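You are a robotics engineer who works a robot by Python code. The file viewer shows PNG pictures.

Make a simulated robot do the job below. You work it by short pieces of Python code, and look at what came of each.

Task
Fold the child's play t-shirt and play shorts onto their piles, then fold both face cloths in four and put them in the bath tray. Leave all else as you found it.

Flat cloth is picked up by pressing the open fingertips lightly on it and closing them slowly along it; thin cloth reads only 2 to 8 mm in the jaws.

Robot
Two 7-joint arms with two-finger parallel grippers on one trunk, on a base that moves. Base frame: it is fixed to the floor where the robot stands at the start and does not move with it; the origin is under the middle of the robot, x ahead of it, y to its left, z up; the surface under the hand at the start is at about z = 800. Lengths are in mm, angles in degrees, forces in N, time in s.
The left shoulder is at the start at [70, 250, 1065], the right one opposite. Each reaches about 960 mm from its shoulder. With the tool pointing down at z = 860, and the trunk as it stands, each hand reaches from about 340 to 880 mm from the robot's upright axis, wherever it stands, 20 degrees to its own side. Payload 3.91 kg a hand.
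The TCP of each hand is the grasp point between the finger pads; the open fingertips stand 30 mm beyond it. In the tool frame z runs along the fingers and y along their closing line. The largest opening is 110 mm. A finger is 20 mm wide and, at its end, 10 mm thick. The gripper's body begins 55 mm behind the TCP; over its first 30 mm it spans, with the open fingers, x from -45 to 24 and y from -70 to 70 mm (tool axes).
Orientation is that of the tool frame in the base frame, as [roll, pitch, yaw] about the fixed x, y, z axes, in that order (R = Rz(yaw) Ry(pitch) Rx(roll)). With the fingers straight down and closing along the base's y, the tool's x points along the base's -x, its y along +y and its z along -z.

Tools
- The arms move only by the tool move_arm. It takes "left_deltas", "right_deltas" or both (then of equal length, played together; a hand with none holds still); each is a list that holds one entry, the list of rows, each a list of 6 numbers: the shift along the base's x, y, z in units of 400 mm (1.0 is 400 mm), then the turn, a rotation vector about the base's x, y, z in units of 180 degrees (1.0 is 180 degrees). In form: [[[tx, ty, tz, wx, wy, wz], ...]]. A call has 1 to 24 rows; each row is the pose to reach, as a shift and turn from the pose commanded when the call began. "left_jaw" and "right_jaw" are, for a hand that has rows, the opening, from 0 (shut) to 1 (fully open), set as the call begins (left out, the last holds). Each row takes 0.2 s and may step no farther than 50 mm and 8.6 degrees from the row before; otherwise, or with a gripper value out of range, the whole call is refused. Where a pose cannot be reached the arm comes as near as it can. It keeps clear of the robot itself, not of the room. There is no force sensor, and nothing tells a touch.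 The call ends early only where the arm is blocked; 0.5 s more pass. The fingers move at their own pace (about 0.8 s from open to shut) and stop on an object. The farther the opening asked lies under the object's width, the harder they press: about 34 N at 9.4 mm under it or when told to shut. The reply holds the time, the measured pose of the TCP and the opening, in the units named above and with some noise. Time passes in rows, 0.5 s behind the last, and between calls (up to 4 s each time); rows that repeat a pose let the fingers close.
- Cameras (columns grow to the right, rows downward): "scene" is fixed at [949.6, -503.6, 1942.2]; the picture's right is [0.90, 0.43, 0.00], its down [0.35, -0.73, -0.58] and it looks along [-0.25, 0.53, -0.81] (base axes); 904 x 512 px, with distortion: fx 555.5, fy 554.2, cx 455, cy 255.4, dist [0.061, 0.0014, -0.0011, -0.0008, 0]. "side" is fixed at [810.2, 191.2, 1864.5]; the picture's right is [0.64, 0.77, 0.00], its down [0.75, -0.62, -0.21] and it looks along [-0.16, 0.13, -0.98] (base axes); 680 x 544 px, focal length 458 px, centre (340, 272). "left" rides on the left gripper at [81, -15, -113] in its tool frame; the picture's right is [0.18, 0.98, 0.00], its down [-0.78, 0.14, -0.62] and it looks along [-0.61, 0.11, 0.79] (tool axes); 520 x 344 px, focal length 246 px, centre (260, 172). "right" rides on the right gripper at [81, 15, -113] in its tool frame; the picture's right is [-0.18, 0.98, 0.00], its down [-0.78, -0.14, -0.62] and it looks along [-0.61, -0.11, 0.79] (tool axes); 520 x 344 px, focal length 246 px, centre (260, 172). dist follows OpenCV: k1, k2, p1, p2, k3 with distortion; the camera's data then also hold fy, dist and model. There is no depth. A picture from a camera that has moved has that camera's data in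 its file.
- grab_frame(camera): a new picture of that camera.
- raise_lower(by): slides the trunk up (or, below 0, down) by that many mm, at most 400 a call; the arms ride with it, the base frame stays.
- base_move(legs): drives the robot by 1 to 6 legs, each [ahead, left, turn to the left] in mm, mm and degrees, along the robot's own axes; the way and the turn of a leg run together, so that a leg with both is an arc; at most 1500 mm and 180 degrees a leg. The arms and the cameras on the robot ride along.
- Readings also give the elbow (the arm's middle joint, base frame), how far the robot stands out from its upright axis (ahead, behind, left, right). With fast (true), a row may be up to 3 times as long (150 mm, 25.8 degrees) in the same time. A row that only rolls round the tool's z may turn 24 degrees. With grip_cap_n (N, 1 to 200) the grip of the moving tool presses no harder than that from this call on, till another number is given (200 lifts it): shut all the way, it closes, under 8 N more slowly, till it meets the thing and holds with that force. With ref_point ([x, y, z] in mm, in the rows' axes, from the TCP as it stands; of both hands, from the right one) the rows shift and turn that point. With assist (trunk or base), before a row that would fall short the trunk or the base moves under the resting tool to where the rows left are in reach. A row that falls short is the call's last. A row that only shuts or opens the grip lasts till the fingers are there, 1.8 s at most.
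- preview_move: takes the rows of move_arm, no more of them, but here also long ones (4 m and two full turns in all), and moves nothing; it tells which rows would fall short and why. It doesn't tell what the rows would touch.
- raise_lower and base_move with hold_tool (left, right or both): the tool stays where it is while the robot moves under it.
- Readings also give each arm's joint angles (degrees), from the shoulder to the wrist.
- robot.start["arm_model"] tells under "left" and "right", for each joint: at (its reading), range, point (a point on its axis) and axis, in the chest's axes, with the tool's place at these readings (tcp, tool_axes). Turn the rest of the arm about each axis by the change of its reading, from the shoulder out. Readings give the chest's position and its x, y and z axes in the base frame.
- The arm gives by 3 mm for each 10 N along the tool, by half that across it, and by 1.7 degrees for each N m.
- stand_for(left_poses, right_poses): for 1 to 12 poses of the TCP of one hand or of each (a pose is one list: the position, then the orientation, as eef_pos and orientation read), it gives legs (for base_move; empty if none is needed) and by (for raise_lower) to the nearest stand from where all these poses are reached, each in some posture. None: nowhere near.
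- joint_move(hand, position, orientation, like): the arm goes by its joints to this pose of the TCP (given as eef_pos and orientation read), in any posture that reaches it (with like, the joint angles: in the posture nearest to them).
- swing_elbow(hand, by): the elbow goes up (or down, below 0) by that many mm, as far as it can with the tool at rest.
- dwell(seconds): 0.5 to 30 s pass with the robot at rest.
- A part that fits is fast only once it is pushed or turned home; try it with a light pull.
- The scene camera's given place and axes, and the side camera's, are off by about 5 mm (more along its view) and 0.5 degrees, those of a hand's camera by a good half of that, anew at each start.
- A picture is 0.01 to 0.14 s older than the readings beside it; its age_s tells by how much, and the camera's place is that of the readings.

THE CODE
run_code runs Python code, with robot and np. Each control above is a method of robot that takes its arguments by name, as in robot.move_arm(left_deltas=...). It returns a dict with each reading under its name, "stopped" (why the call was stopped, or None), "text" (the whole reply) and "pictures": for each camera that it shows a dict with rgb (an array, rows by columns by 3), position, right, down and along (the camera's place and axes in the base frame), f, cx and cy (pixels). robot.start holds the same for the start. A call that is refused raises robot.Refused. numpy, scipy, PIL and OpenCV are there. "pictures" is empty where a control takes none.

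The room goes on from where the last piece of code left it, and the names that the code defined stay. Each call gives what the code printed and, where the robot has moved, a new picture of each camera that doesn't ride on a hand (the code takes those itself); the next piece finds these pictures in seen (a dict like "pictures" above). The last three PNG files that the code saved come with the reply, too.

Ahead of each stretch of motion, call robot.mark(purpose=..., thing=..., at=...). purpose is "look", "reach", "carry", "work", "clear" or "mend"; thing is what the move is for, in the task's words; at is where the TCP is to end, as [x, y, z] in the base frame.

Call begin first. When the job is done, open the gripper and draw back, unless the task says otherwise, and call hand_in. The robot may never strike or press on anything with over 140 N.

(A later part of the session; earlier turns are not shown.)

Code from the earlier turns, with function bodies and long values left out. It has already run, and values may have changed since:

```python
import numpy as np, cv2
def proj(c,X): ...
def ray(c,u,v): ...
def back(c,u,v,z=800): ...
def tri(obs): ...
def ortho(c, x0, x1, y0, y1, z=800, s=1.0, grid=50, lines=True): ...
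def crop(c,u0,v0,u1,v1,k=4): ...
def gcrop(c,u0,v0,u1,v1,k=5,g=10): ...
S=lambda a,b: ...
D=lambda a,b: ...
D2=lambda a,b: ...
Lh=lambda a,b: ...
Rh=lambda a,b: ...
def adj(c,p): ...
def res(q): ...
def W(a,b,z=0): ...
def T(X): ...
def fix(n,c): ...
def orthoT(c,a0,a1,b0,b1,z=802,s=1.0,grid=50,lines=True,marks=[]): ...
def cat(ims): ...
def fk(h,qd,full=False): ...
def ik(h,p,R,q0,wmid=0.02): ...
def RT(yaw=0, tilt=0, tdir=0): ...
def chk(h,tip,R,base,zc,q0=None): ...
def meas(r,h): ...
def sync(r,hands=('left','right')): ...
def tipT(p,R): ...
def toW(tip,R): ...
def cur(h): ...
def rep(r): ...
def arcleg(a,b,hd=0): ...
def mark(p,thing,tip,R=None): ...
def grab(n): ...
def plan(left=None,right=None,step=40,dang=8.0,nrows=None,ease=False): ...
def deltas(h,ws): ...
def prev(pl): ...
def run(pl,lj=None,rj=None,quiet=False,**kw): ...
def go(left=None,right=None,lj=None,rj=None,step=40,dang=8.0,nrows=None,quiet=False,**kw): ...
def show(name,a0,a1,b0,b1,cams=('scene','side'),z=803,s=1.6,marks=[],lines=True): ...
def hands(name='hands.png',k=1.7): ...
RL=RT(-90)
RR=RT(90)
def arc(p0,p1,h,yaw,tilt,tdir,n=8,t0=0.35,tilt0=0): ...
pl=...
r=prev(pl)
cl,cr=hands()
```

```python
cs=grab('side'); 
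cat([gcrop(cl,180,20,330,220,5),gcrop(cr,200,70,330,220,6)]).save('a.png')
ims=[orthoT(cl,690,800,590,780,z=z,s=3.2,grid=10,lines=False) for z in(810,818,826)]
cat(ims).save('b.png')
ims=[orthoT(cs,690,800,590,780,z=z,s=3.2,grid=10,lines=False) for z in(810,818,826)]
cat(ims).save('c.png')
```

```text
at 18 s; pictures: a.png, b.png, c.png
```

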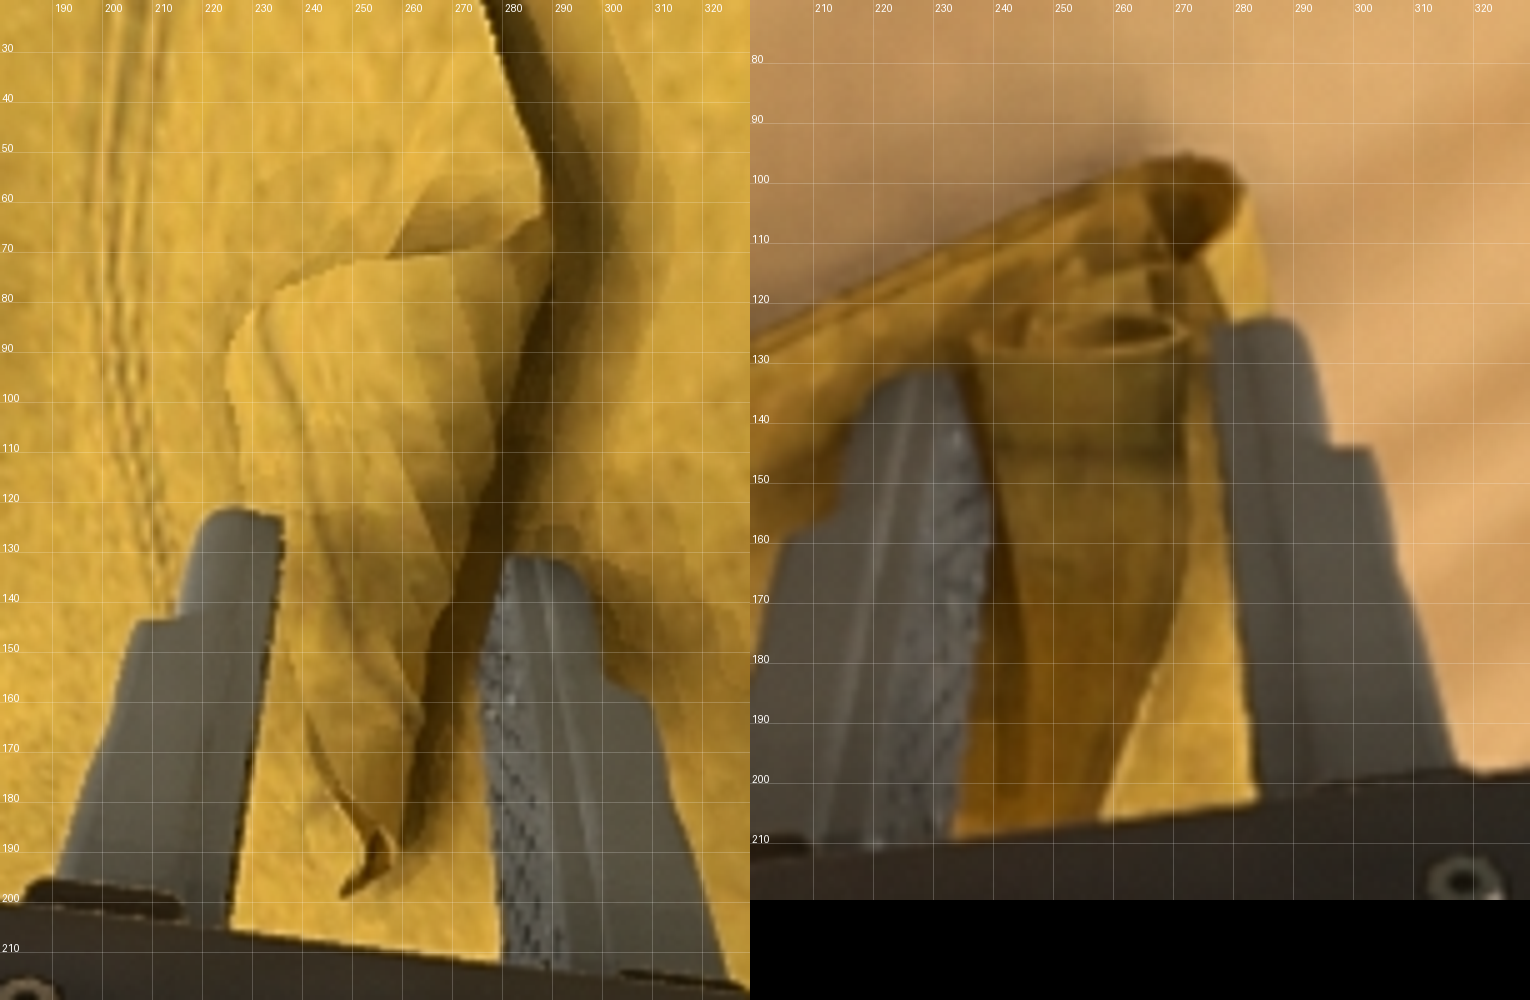

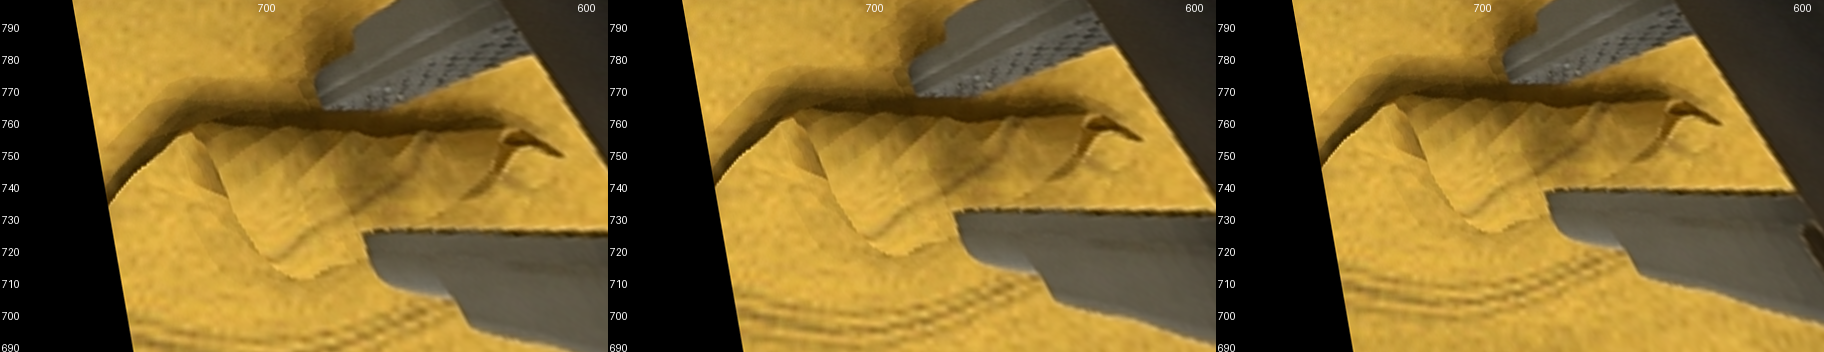

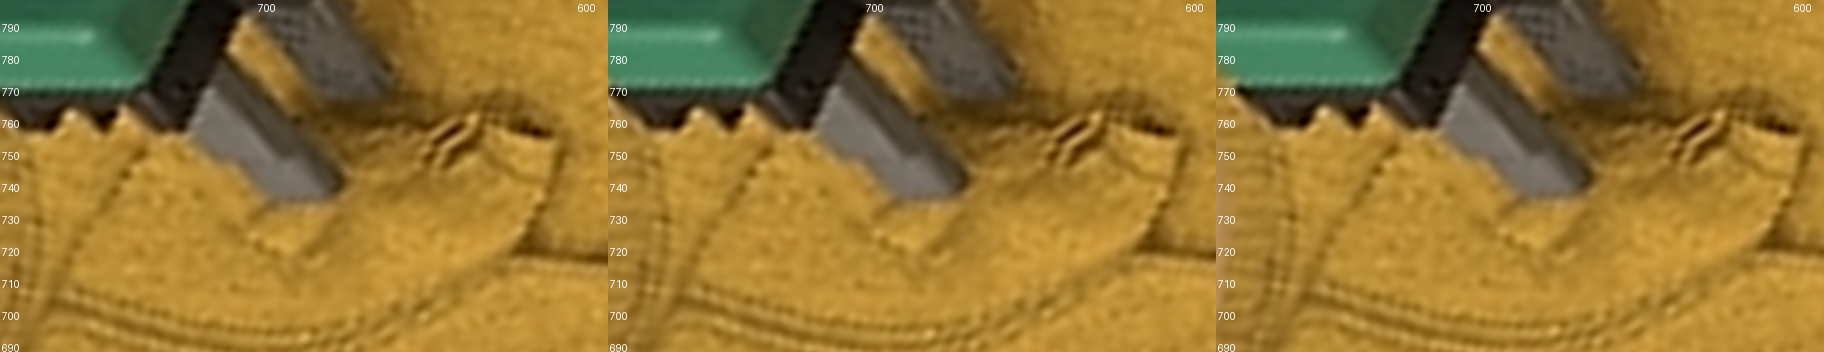

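```python
mark('work','smooth the folded near side of play t-shirt',(830,680,830),RL)
go(left=[((760,684,814),RT(-90,10,180)),((785,686,812),RL),((820,686,812),RL),((870,678,850),RL)],
   right=[((690,386,818),RT(90,12,180)),((712,386,814),RR),((740,386,813),RR),((800,385,850),RR)],step=[14,16,18,35],dang=8)
cl,cr=hands(); show('a.png',560,1020,320,850)
```

```text
t 20.4 stopped None
  left tip [870.6 676.3 850.8] (err [ 0.6 -1.7  0.8], 0.2 deg) gap 27.9 q [ 82  21 -90  75  83 -86 -36]
  right tip [799.7 384.3 853.8] (err [-0.3 -0.7  3.8], 0.6 deg) gap 27.6 q [ 80  40 -87  95  82 -87 -36]
  base [185. 598.] hd -0.6 chest z 1155
at 20 s; pictures: scene, side, hands.png, a.png
```

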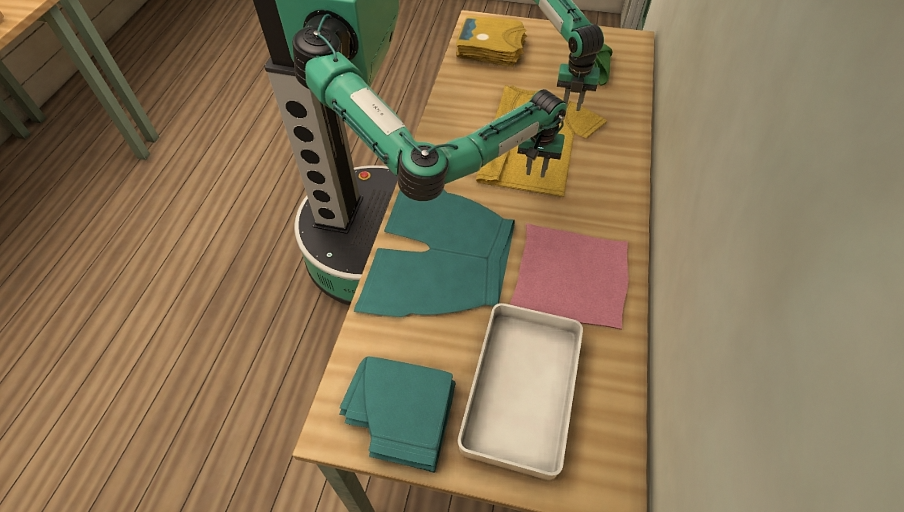

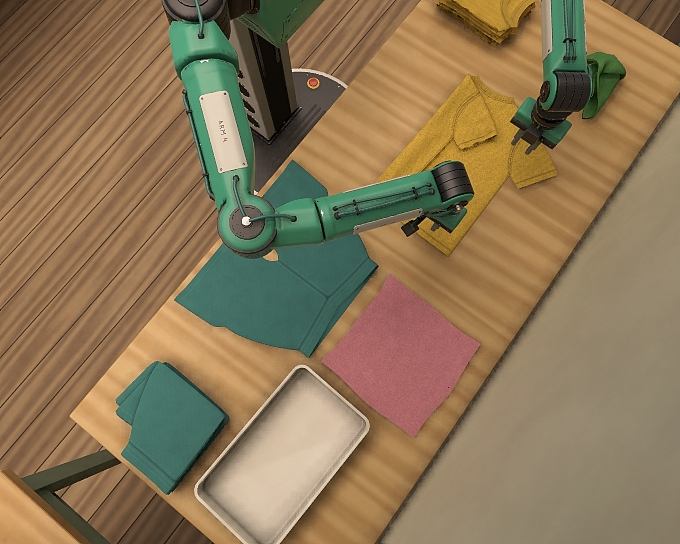

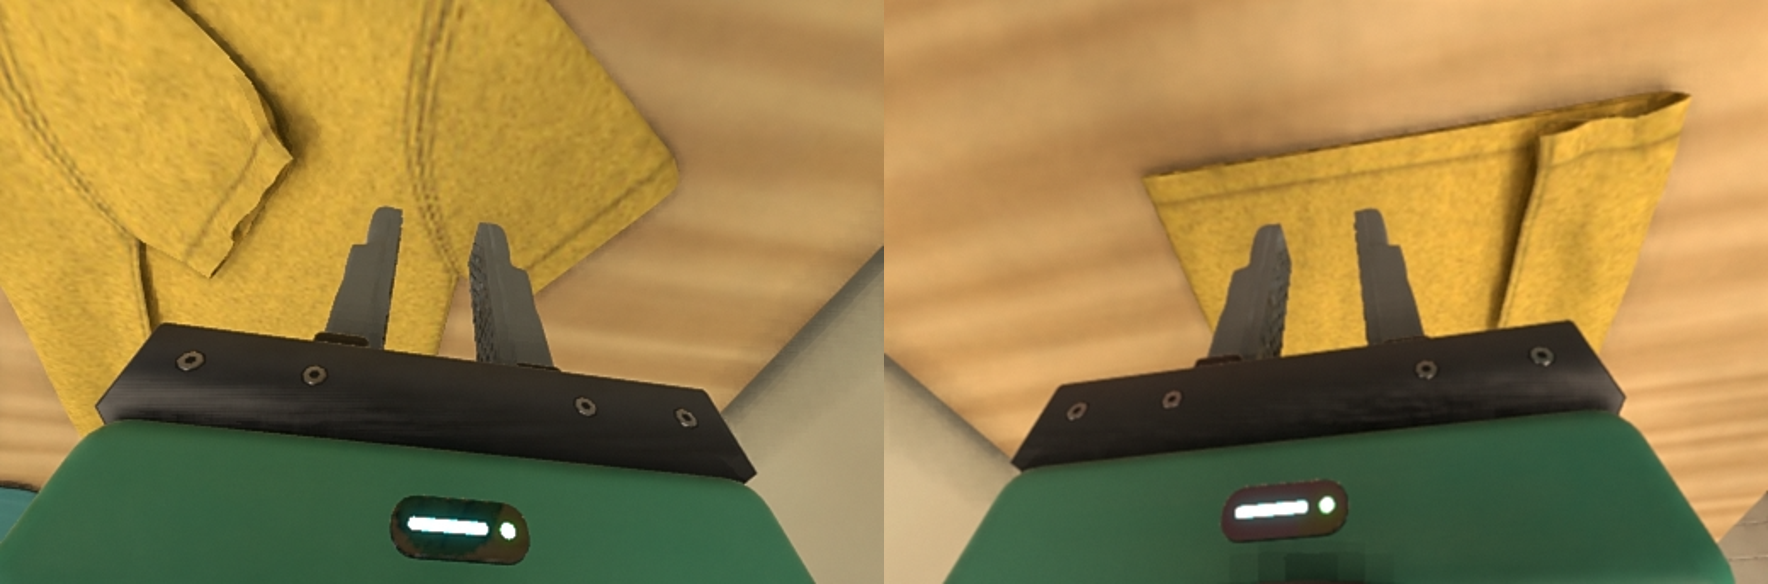

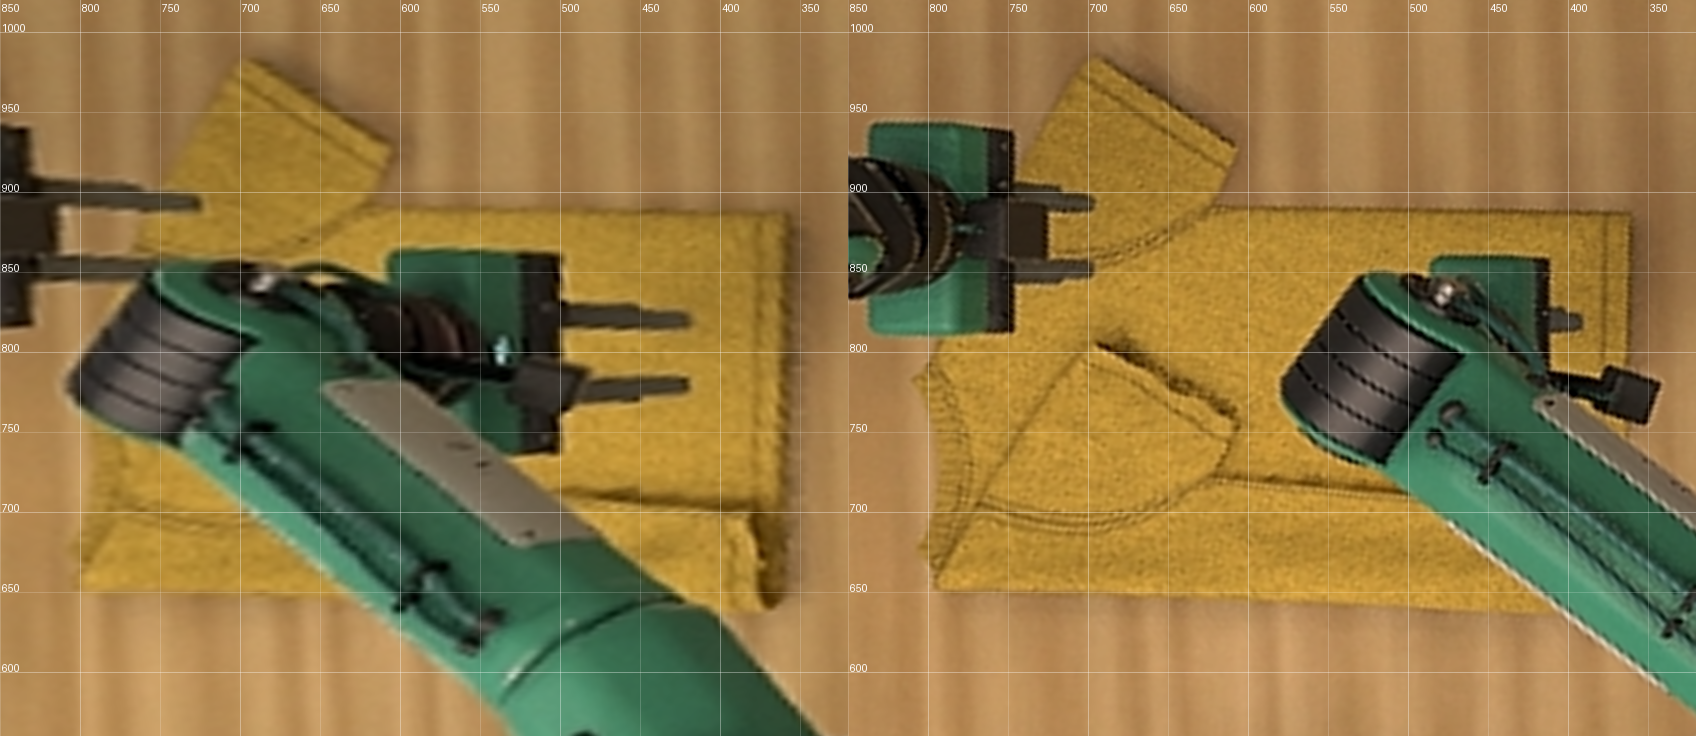

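```python
mark('reach','play t-shirt far sleeve and hem corner',(943,666,799),RL)
pl=plan(left=[((936,667,825),RL),((943,666,799),RL)],right=[((856,385,825),RR),((864,385,798),RR)],step=[30,9]); prev(pl)
run(pl,lj=36,rj=36)
cl,cr=hands()
```

```text
6 rows: every row is in reach
t 22.0 stopped None
  left tip [942.7 664.  802.4] (err [-0.3 -2.   3.4], 0.2 deg) gap 35.7 q [ 79  10 -89  49  82 -82 -50]
  right tip [861.7 383.4 802.7] (err [-2.3 -1.6  4.7], 0.2 deg) gap 35.4 q [ 77  33 -89  78  80 -82 -45]
  base [185. 598.] hd -0.6 chest z 1154
at 22 s; pictures: scene, side, hands.png
```

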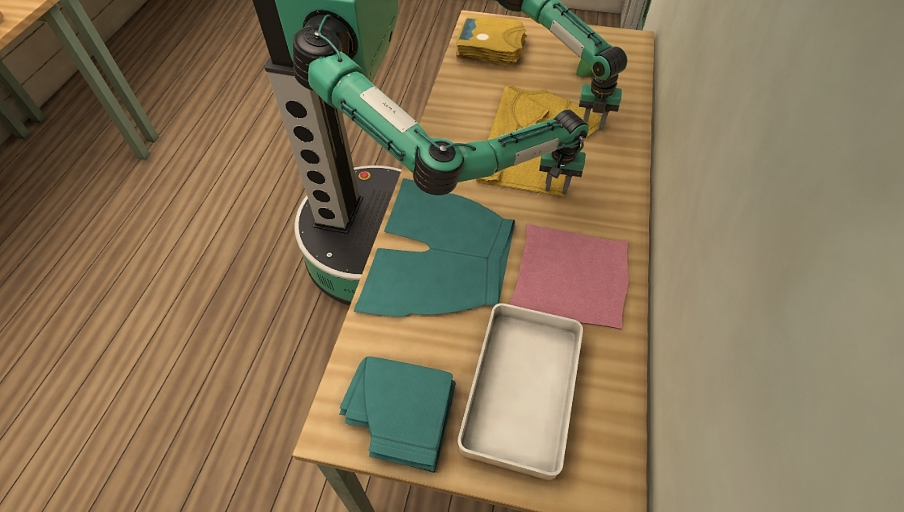

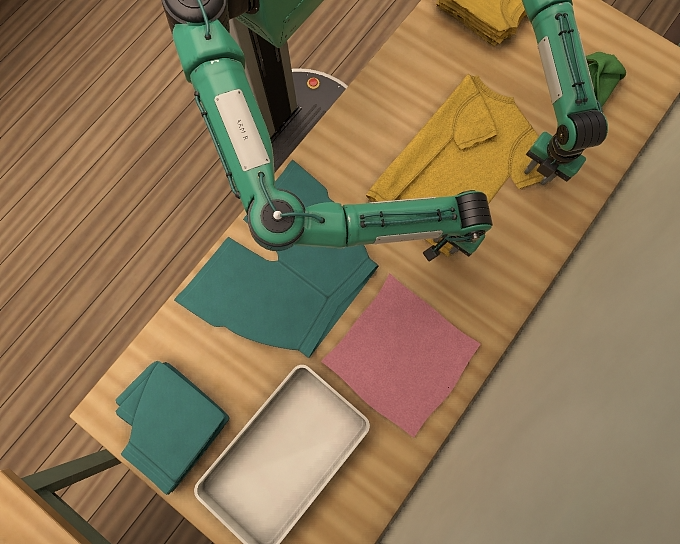

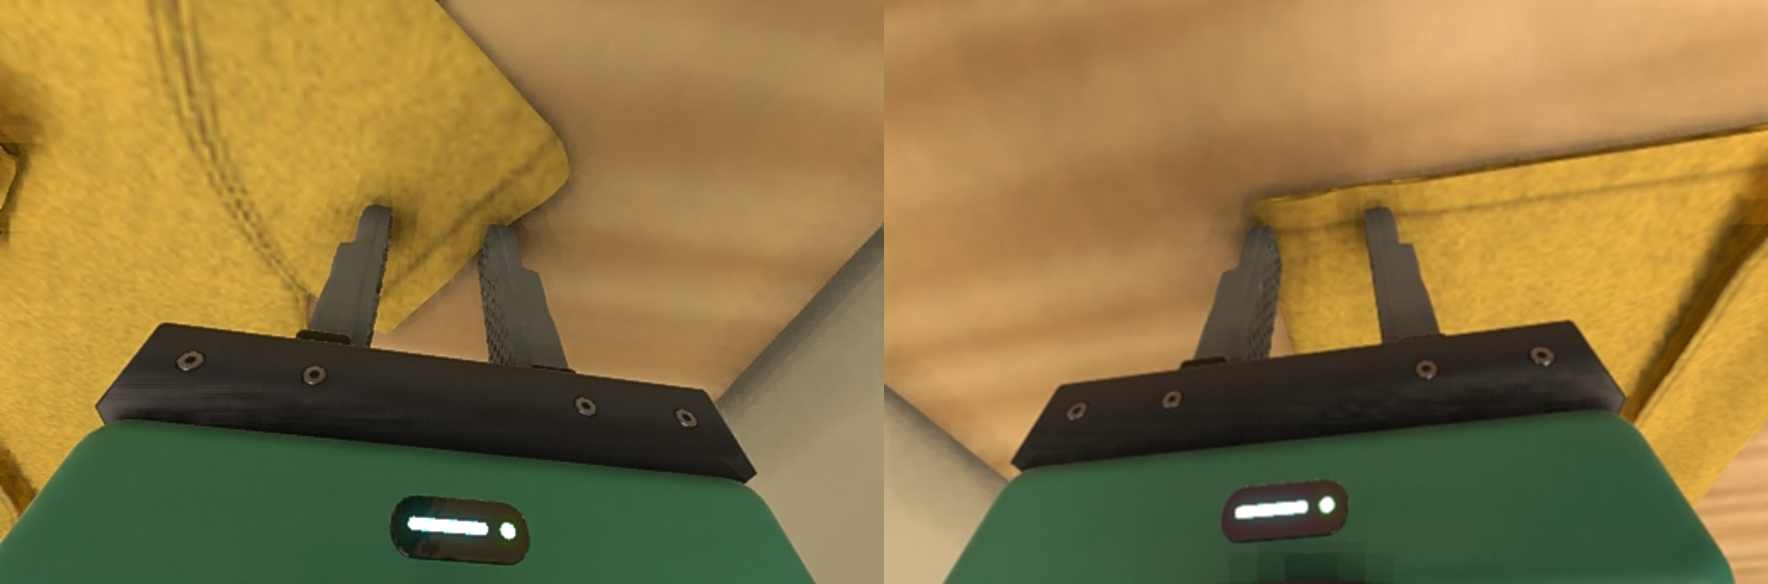

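```python
mark('reach','pinch play t-shirt far sleeve and hem',(927,666,799),RL)
go(left=[((927,666,799),RL)],right=[((848,385,798),RR)],nrows=10,lj=0,rj=0,grip_cap_n=7)
cl,cr=hands(); show('a.png',560,1020,320,850)
```

```text
t 24.2 stopped None
  left tip [927.2 664.7 802.5] (err [ 0.2 -1.3  3.5], 0.2 deg) gap 4.6 q [ 79  12 -90  55  83 -81 -46]
  right tip [846.4 384.7 802.6] (err [-1.6 -0.3  4.6], 0.4 deg) gap 4.5 q [ 77  35 -89  82  80 -82 -43]
  base [185. 598.] hd -0.6 chest z 1154
at 24 s; pictures: scene, side, hands.png, a.png
```

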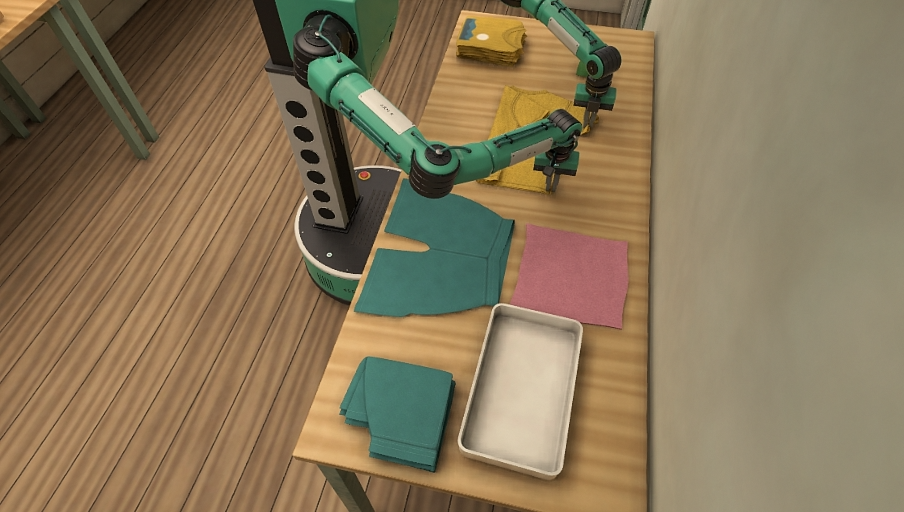

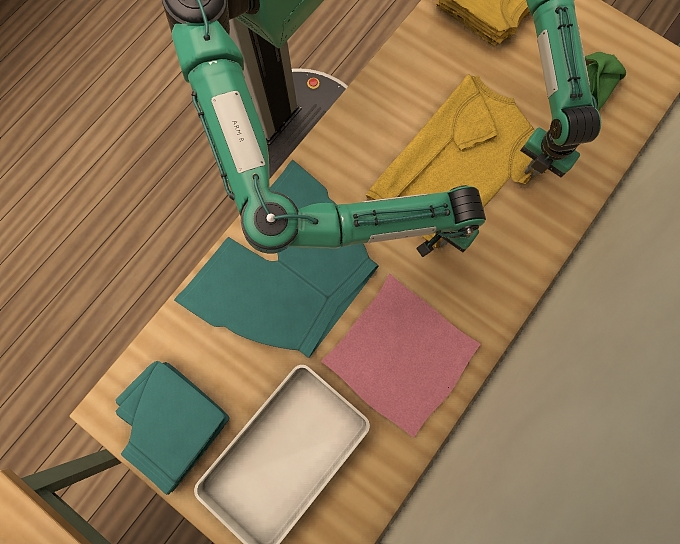

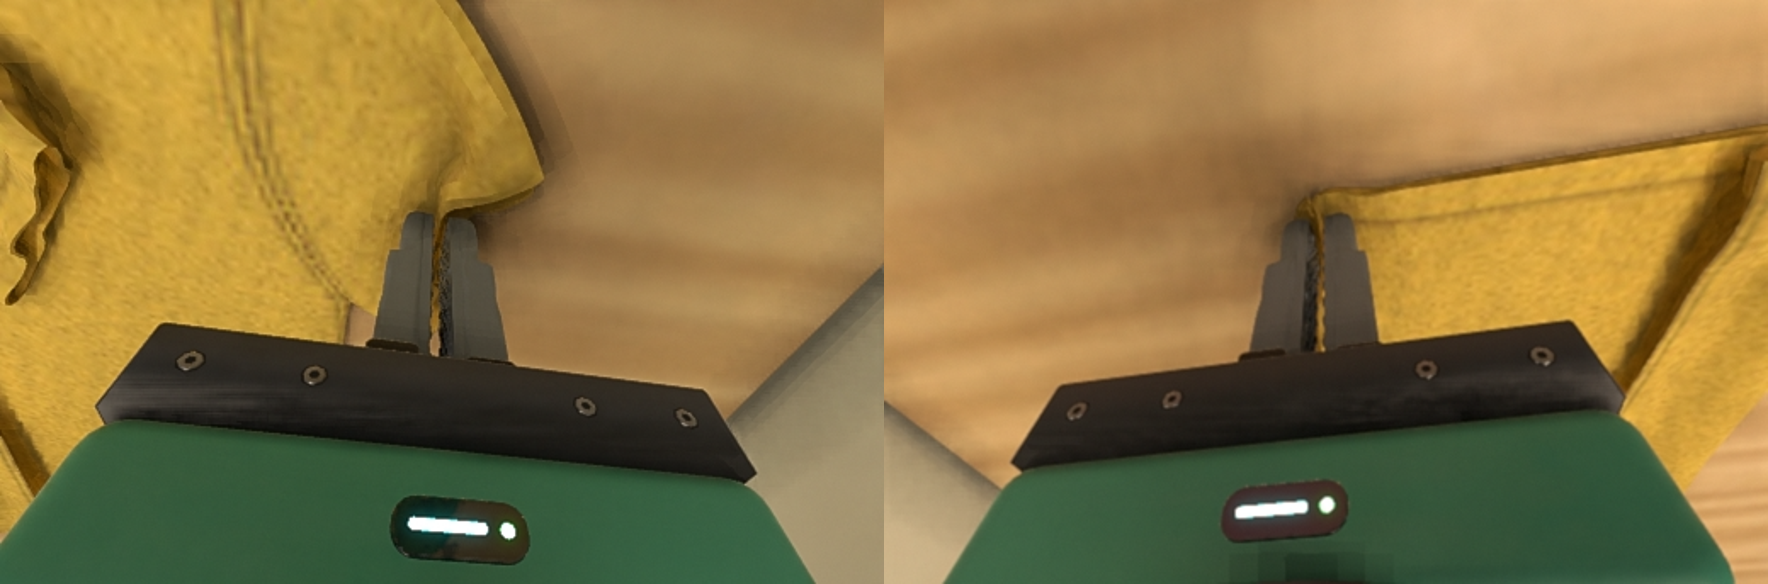

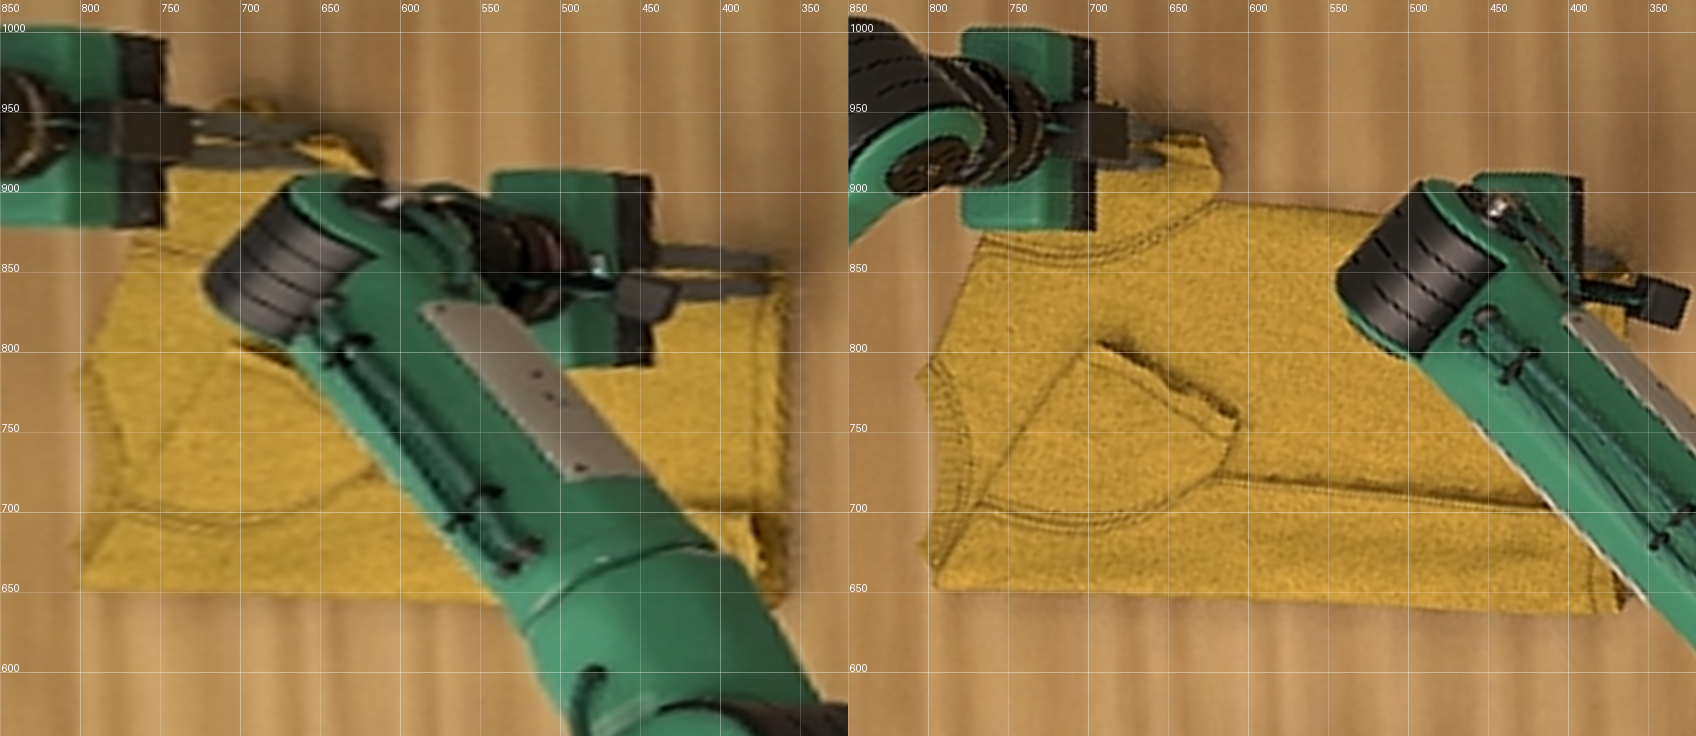

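```python
pl=plan(left=arc((927,666,799),(734,666,821),78,-90,35,0),right=arc((848,385,798),(790,385,813),27,90,35,0),step=24,dang=6)
r=prev(pl)
if 'every row is in reach' in r['text']:
    mark('work','fold far side of play t-shirt',(734,666,821),RT(-90,35,0))
    run(pl,lj=0,rj=0,grip_cap_n=30); cl,cr=hands(); show('a.png',560,1020,320,850)
```

```text
13 rows: every row is in reach
t 27.4 stopped None
  left tip [734.  664.7 821.6] (err [-0.  -1.3  0.6], 0.2 deg) gap 3.0 q [  78   31 -102  120   36  -83    8]
  right tip [788.1 383.6 814. ] (err [-1.9 -1.4  1. ], 0.4 deg) gap 3.7 q [ 71  49 -92 117  37 -70 -12]
  base [185. 598.] hd -0.6 chest z 1153
at 28 s; pictures: scene, side, hands.png, a.png
```

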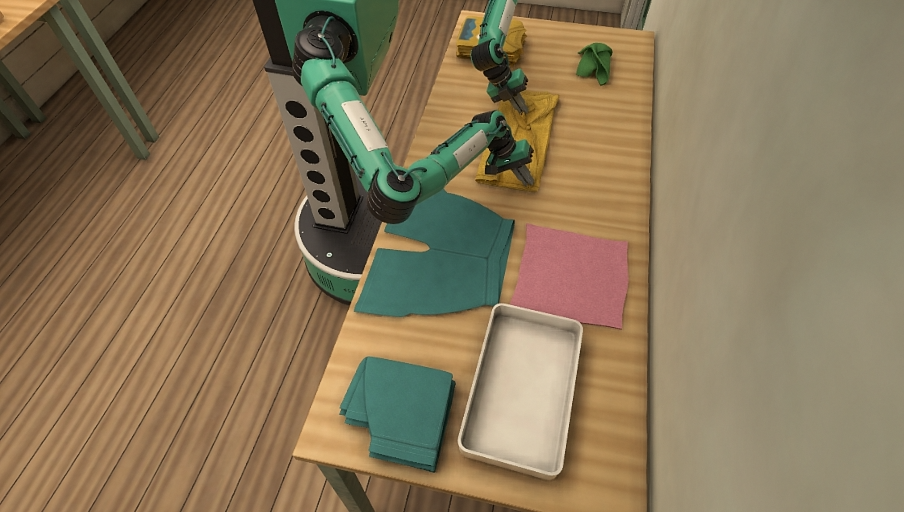

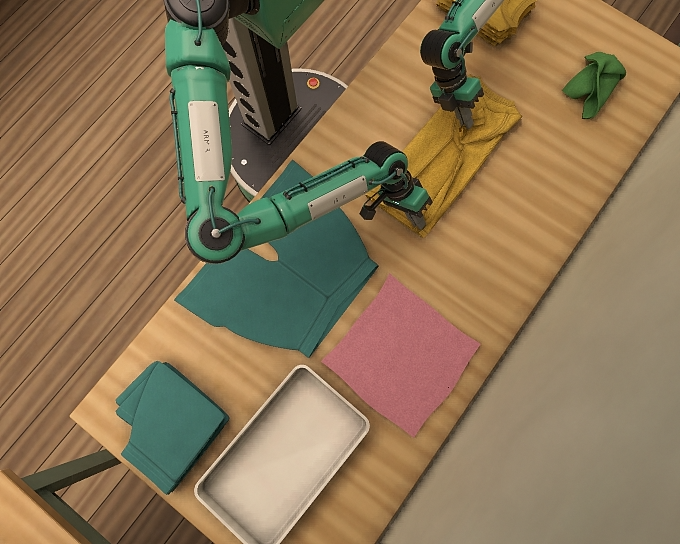

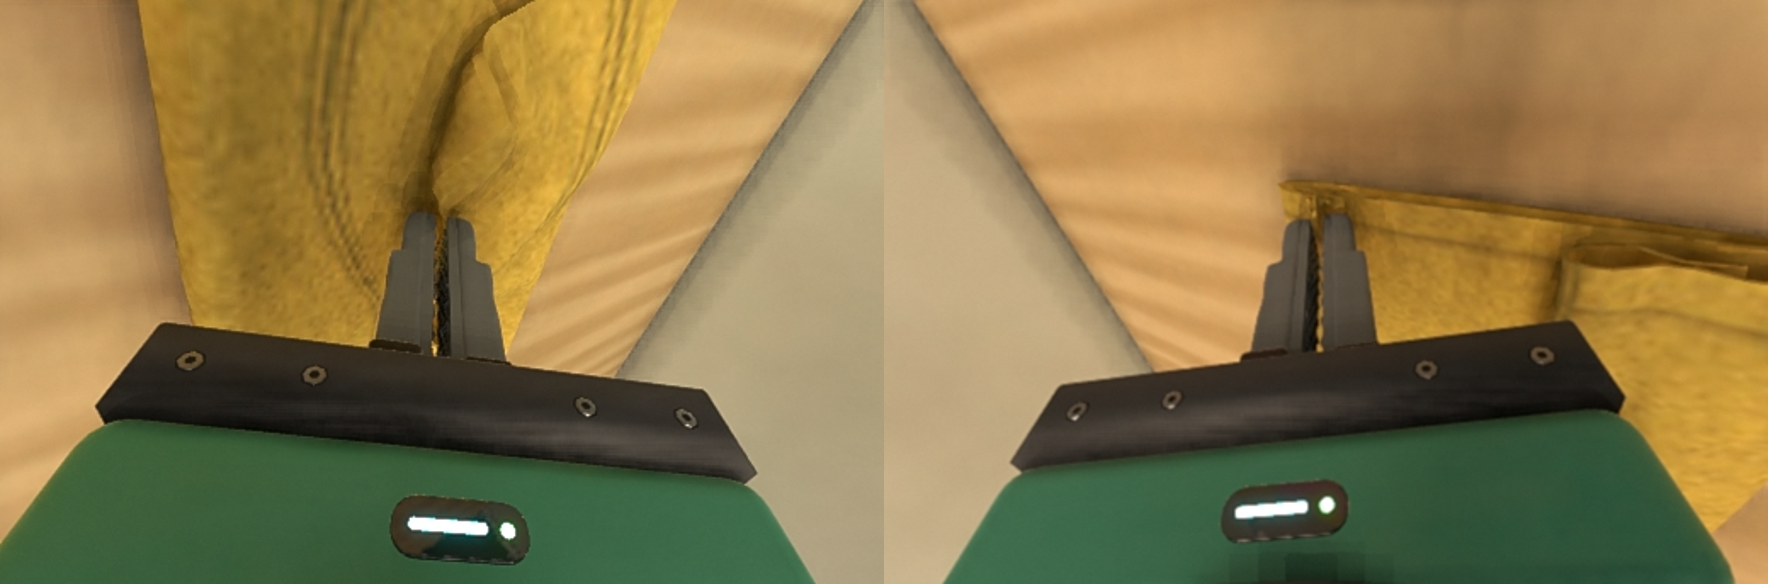

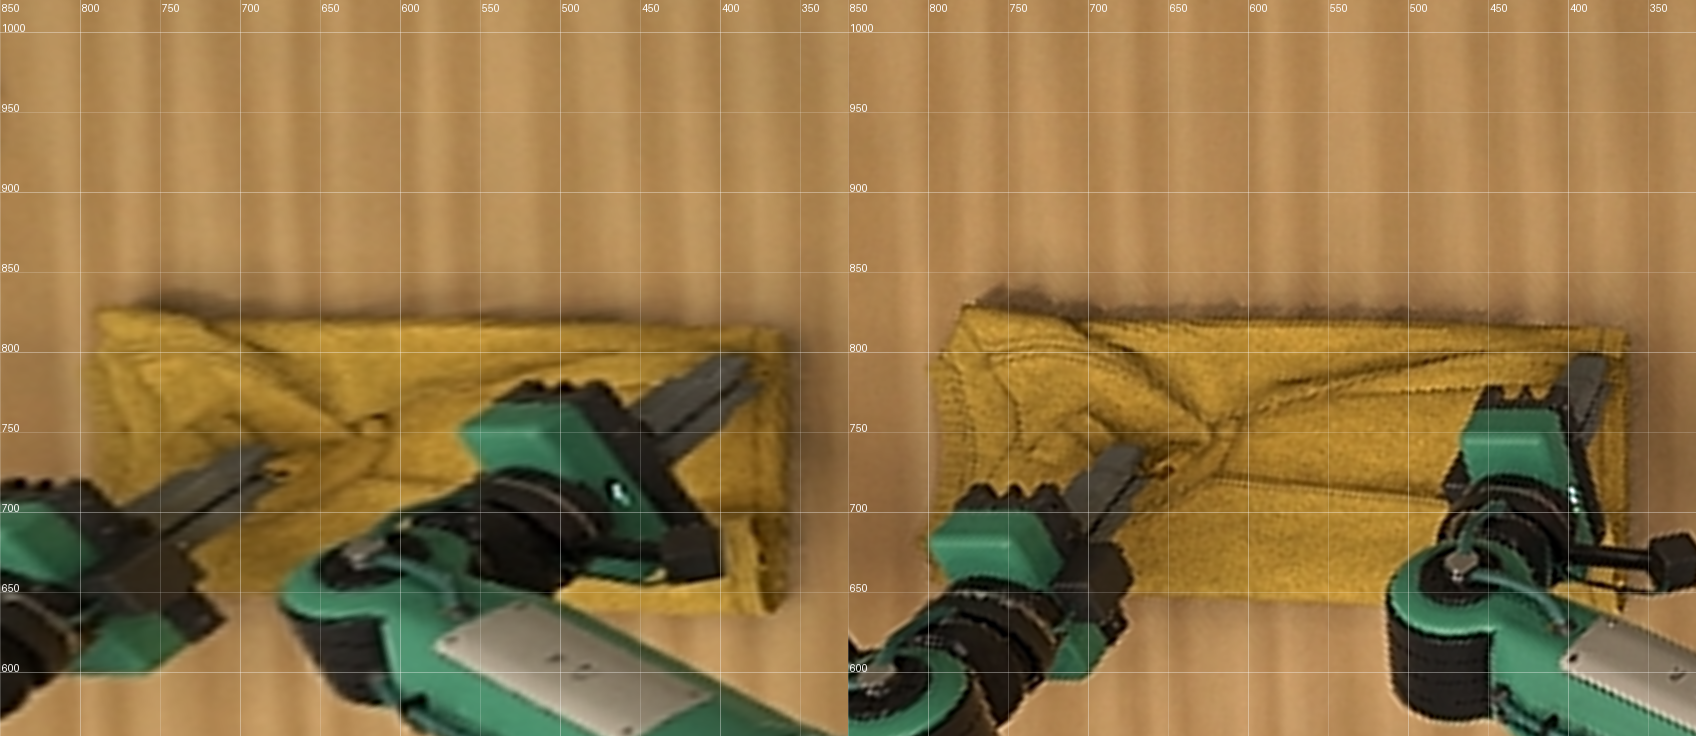

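```python
mark('work','smooth the folded far side of play t-shirt',(660,680,816),RL)
go(left=[((722,666,822),RT(-90,35,0))],right=[((788,385,813),RT(90,35,0))],nrows=2,quiet=True)
go(left=[((705,668,825),RT(-90,35,0))],right=[((772,385,818),RT(90,35,0))],nrows=3,lj=28,rj=28)
cl,cr=hands(); show('a.png',600,880,330,850,z=812,s=1.7)
```

```text
t 29.6 stopped None
  left tip [703.4 667.5 825.5] (err [-1.6 -0.5  0.5], 0.1 deg) gap 28.1 q [  77   31 -102  125   35  -87   11]
  right tip [770.6 382.  819.8] (err [-1.4 -3.   1.8], 0.1 deg) gap 27.6 q [ 72  51 -94 120  36 -71 -10]
  base [185. 598.] hd -0.6 chest z 1153
at 30 s; pictures: scene, side, hands.png, a.png
```

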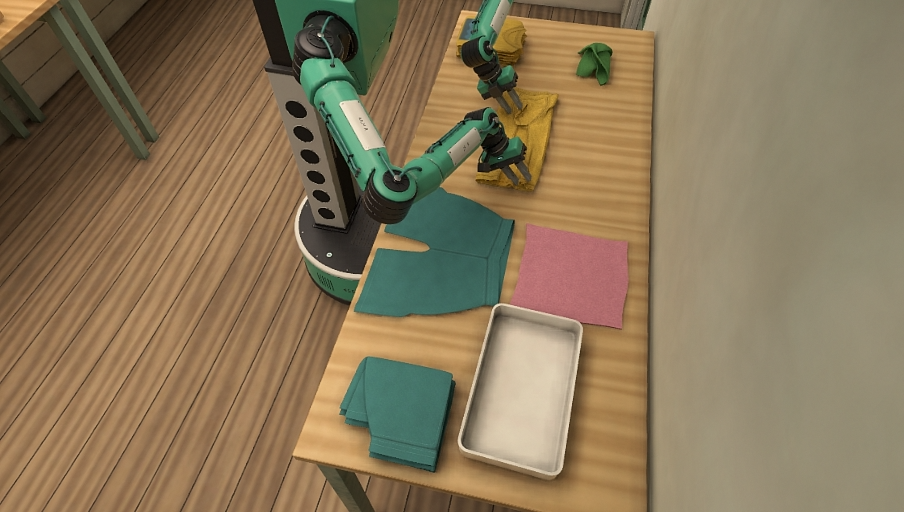

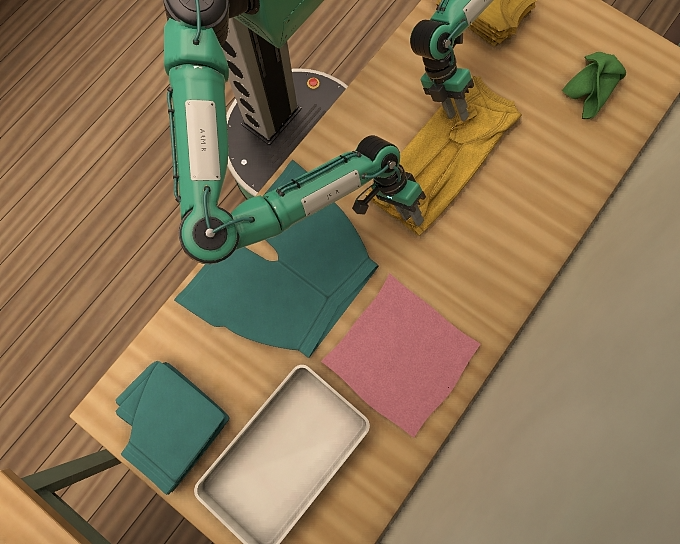

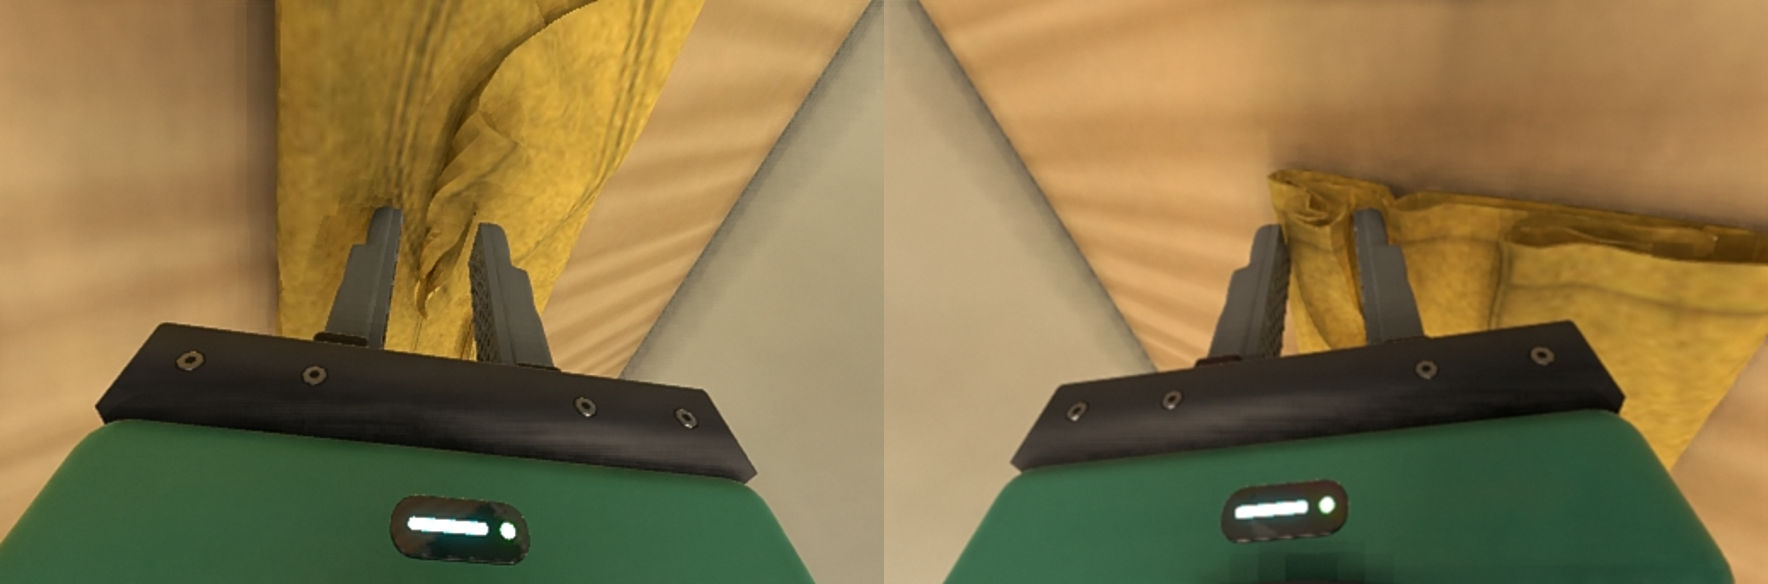

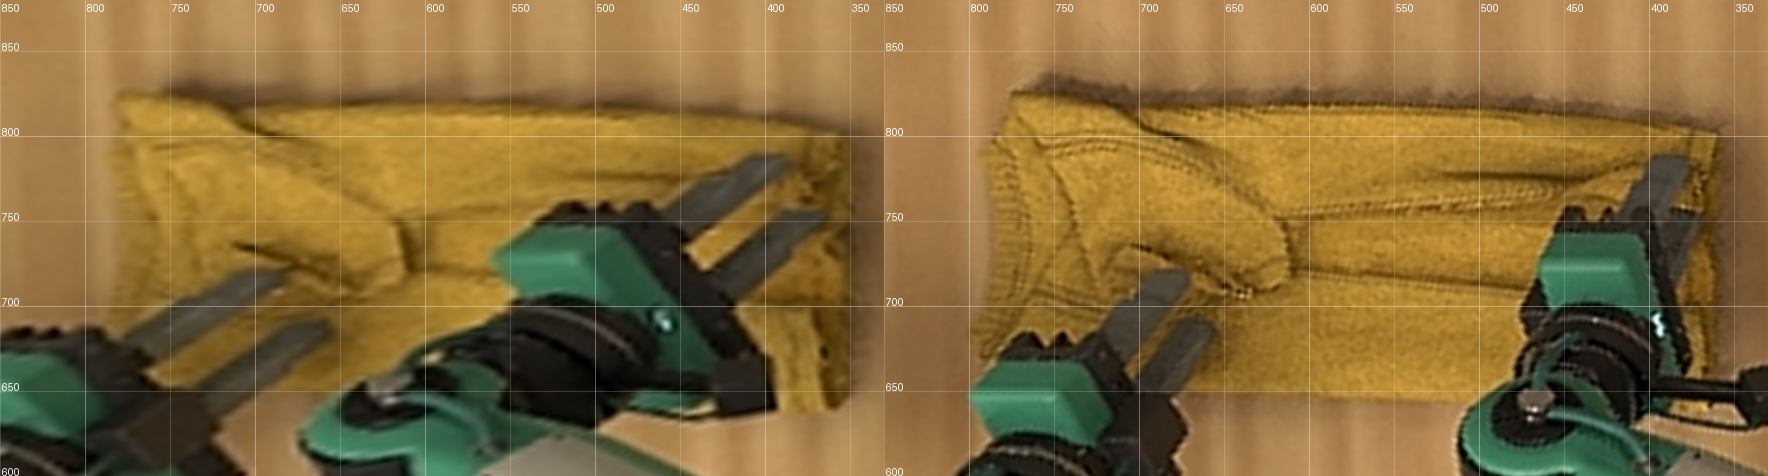

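```python
go(left=[((708,682,822),RT(-90,10,0)),((688,686,819),RL),((660,686,820),RL),((650,700,880),RL)],
   right=[((764,386,818),RT(90,10,0)),((748,386,814),RR),((733,386,816),RR),((715,385,880),RR)],step=[14,14,16,35],dang=8)
cl,cr=hands(); show('a.png',600,880,330,850,z=812,s=1.7)
```

```text
t 32.0 stopped None
  left tip [650.4 701.9 880.1] (err [0.4 1.9 0.1], 0.2 deg) gap 28.1 q [ 84  37 -92 120  83 -87  -6]
  right tip [714.4 384.  882.2] (err [-0.6 -1.   2.2], 0.0 deg) gap 27.7 q [ 82  48 -88 112  84 -88 -26]
  base [185. 598.] hd -0.6 chest z 1153
at 32 s; pictures: scene, side, hands.png, a.png
```

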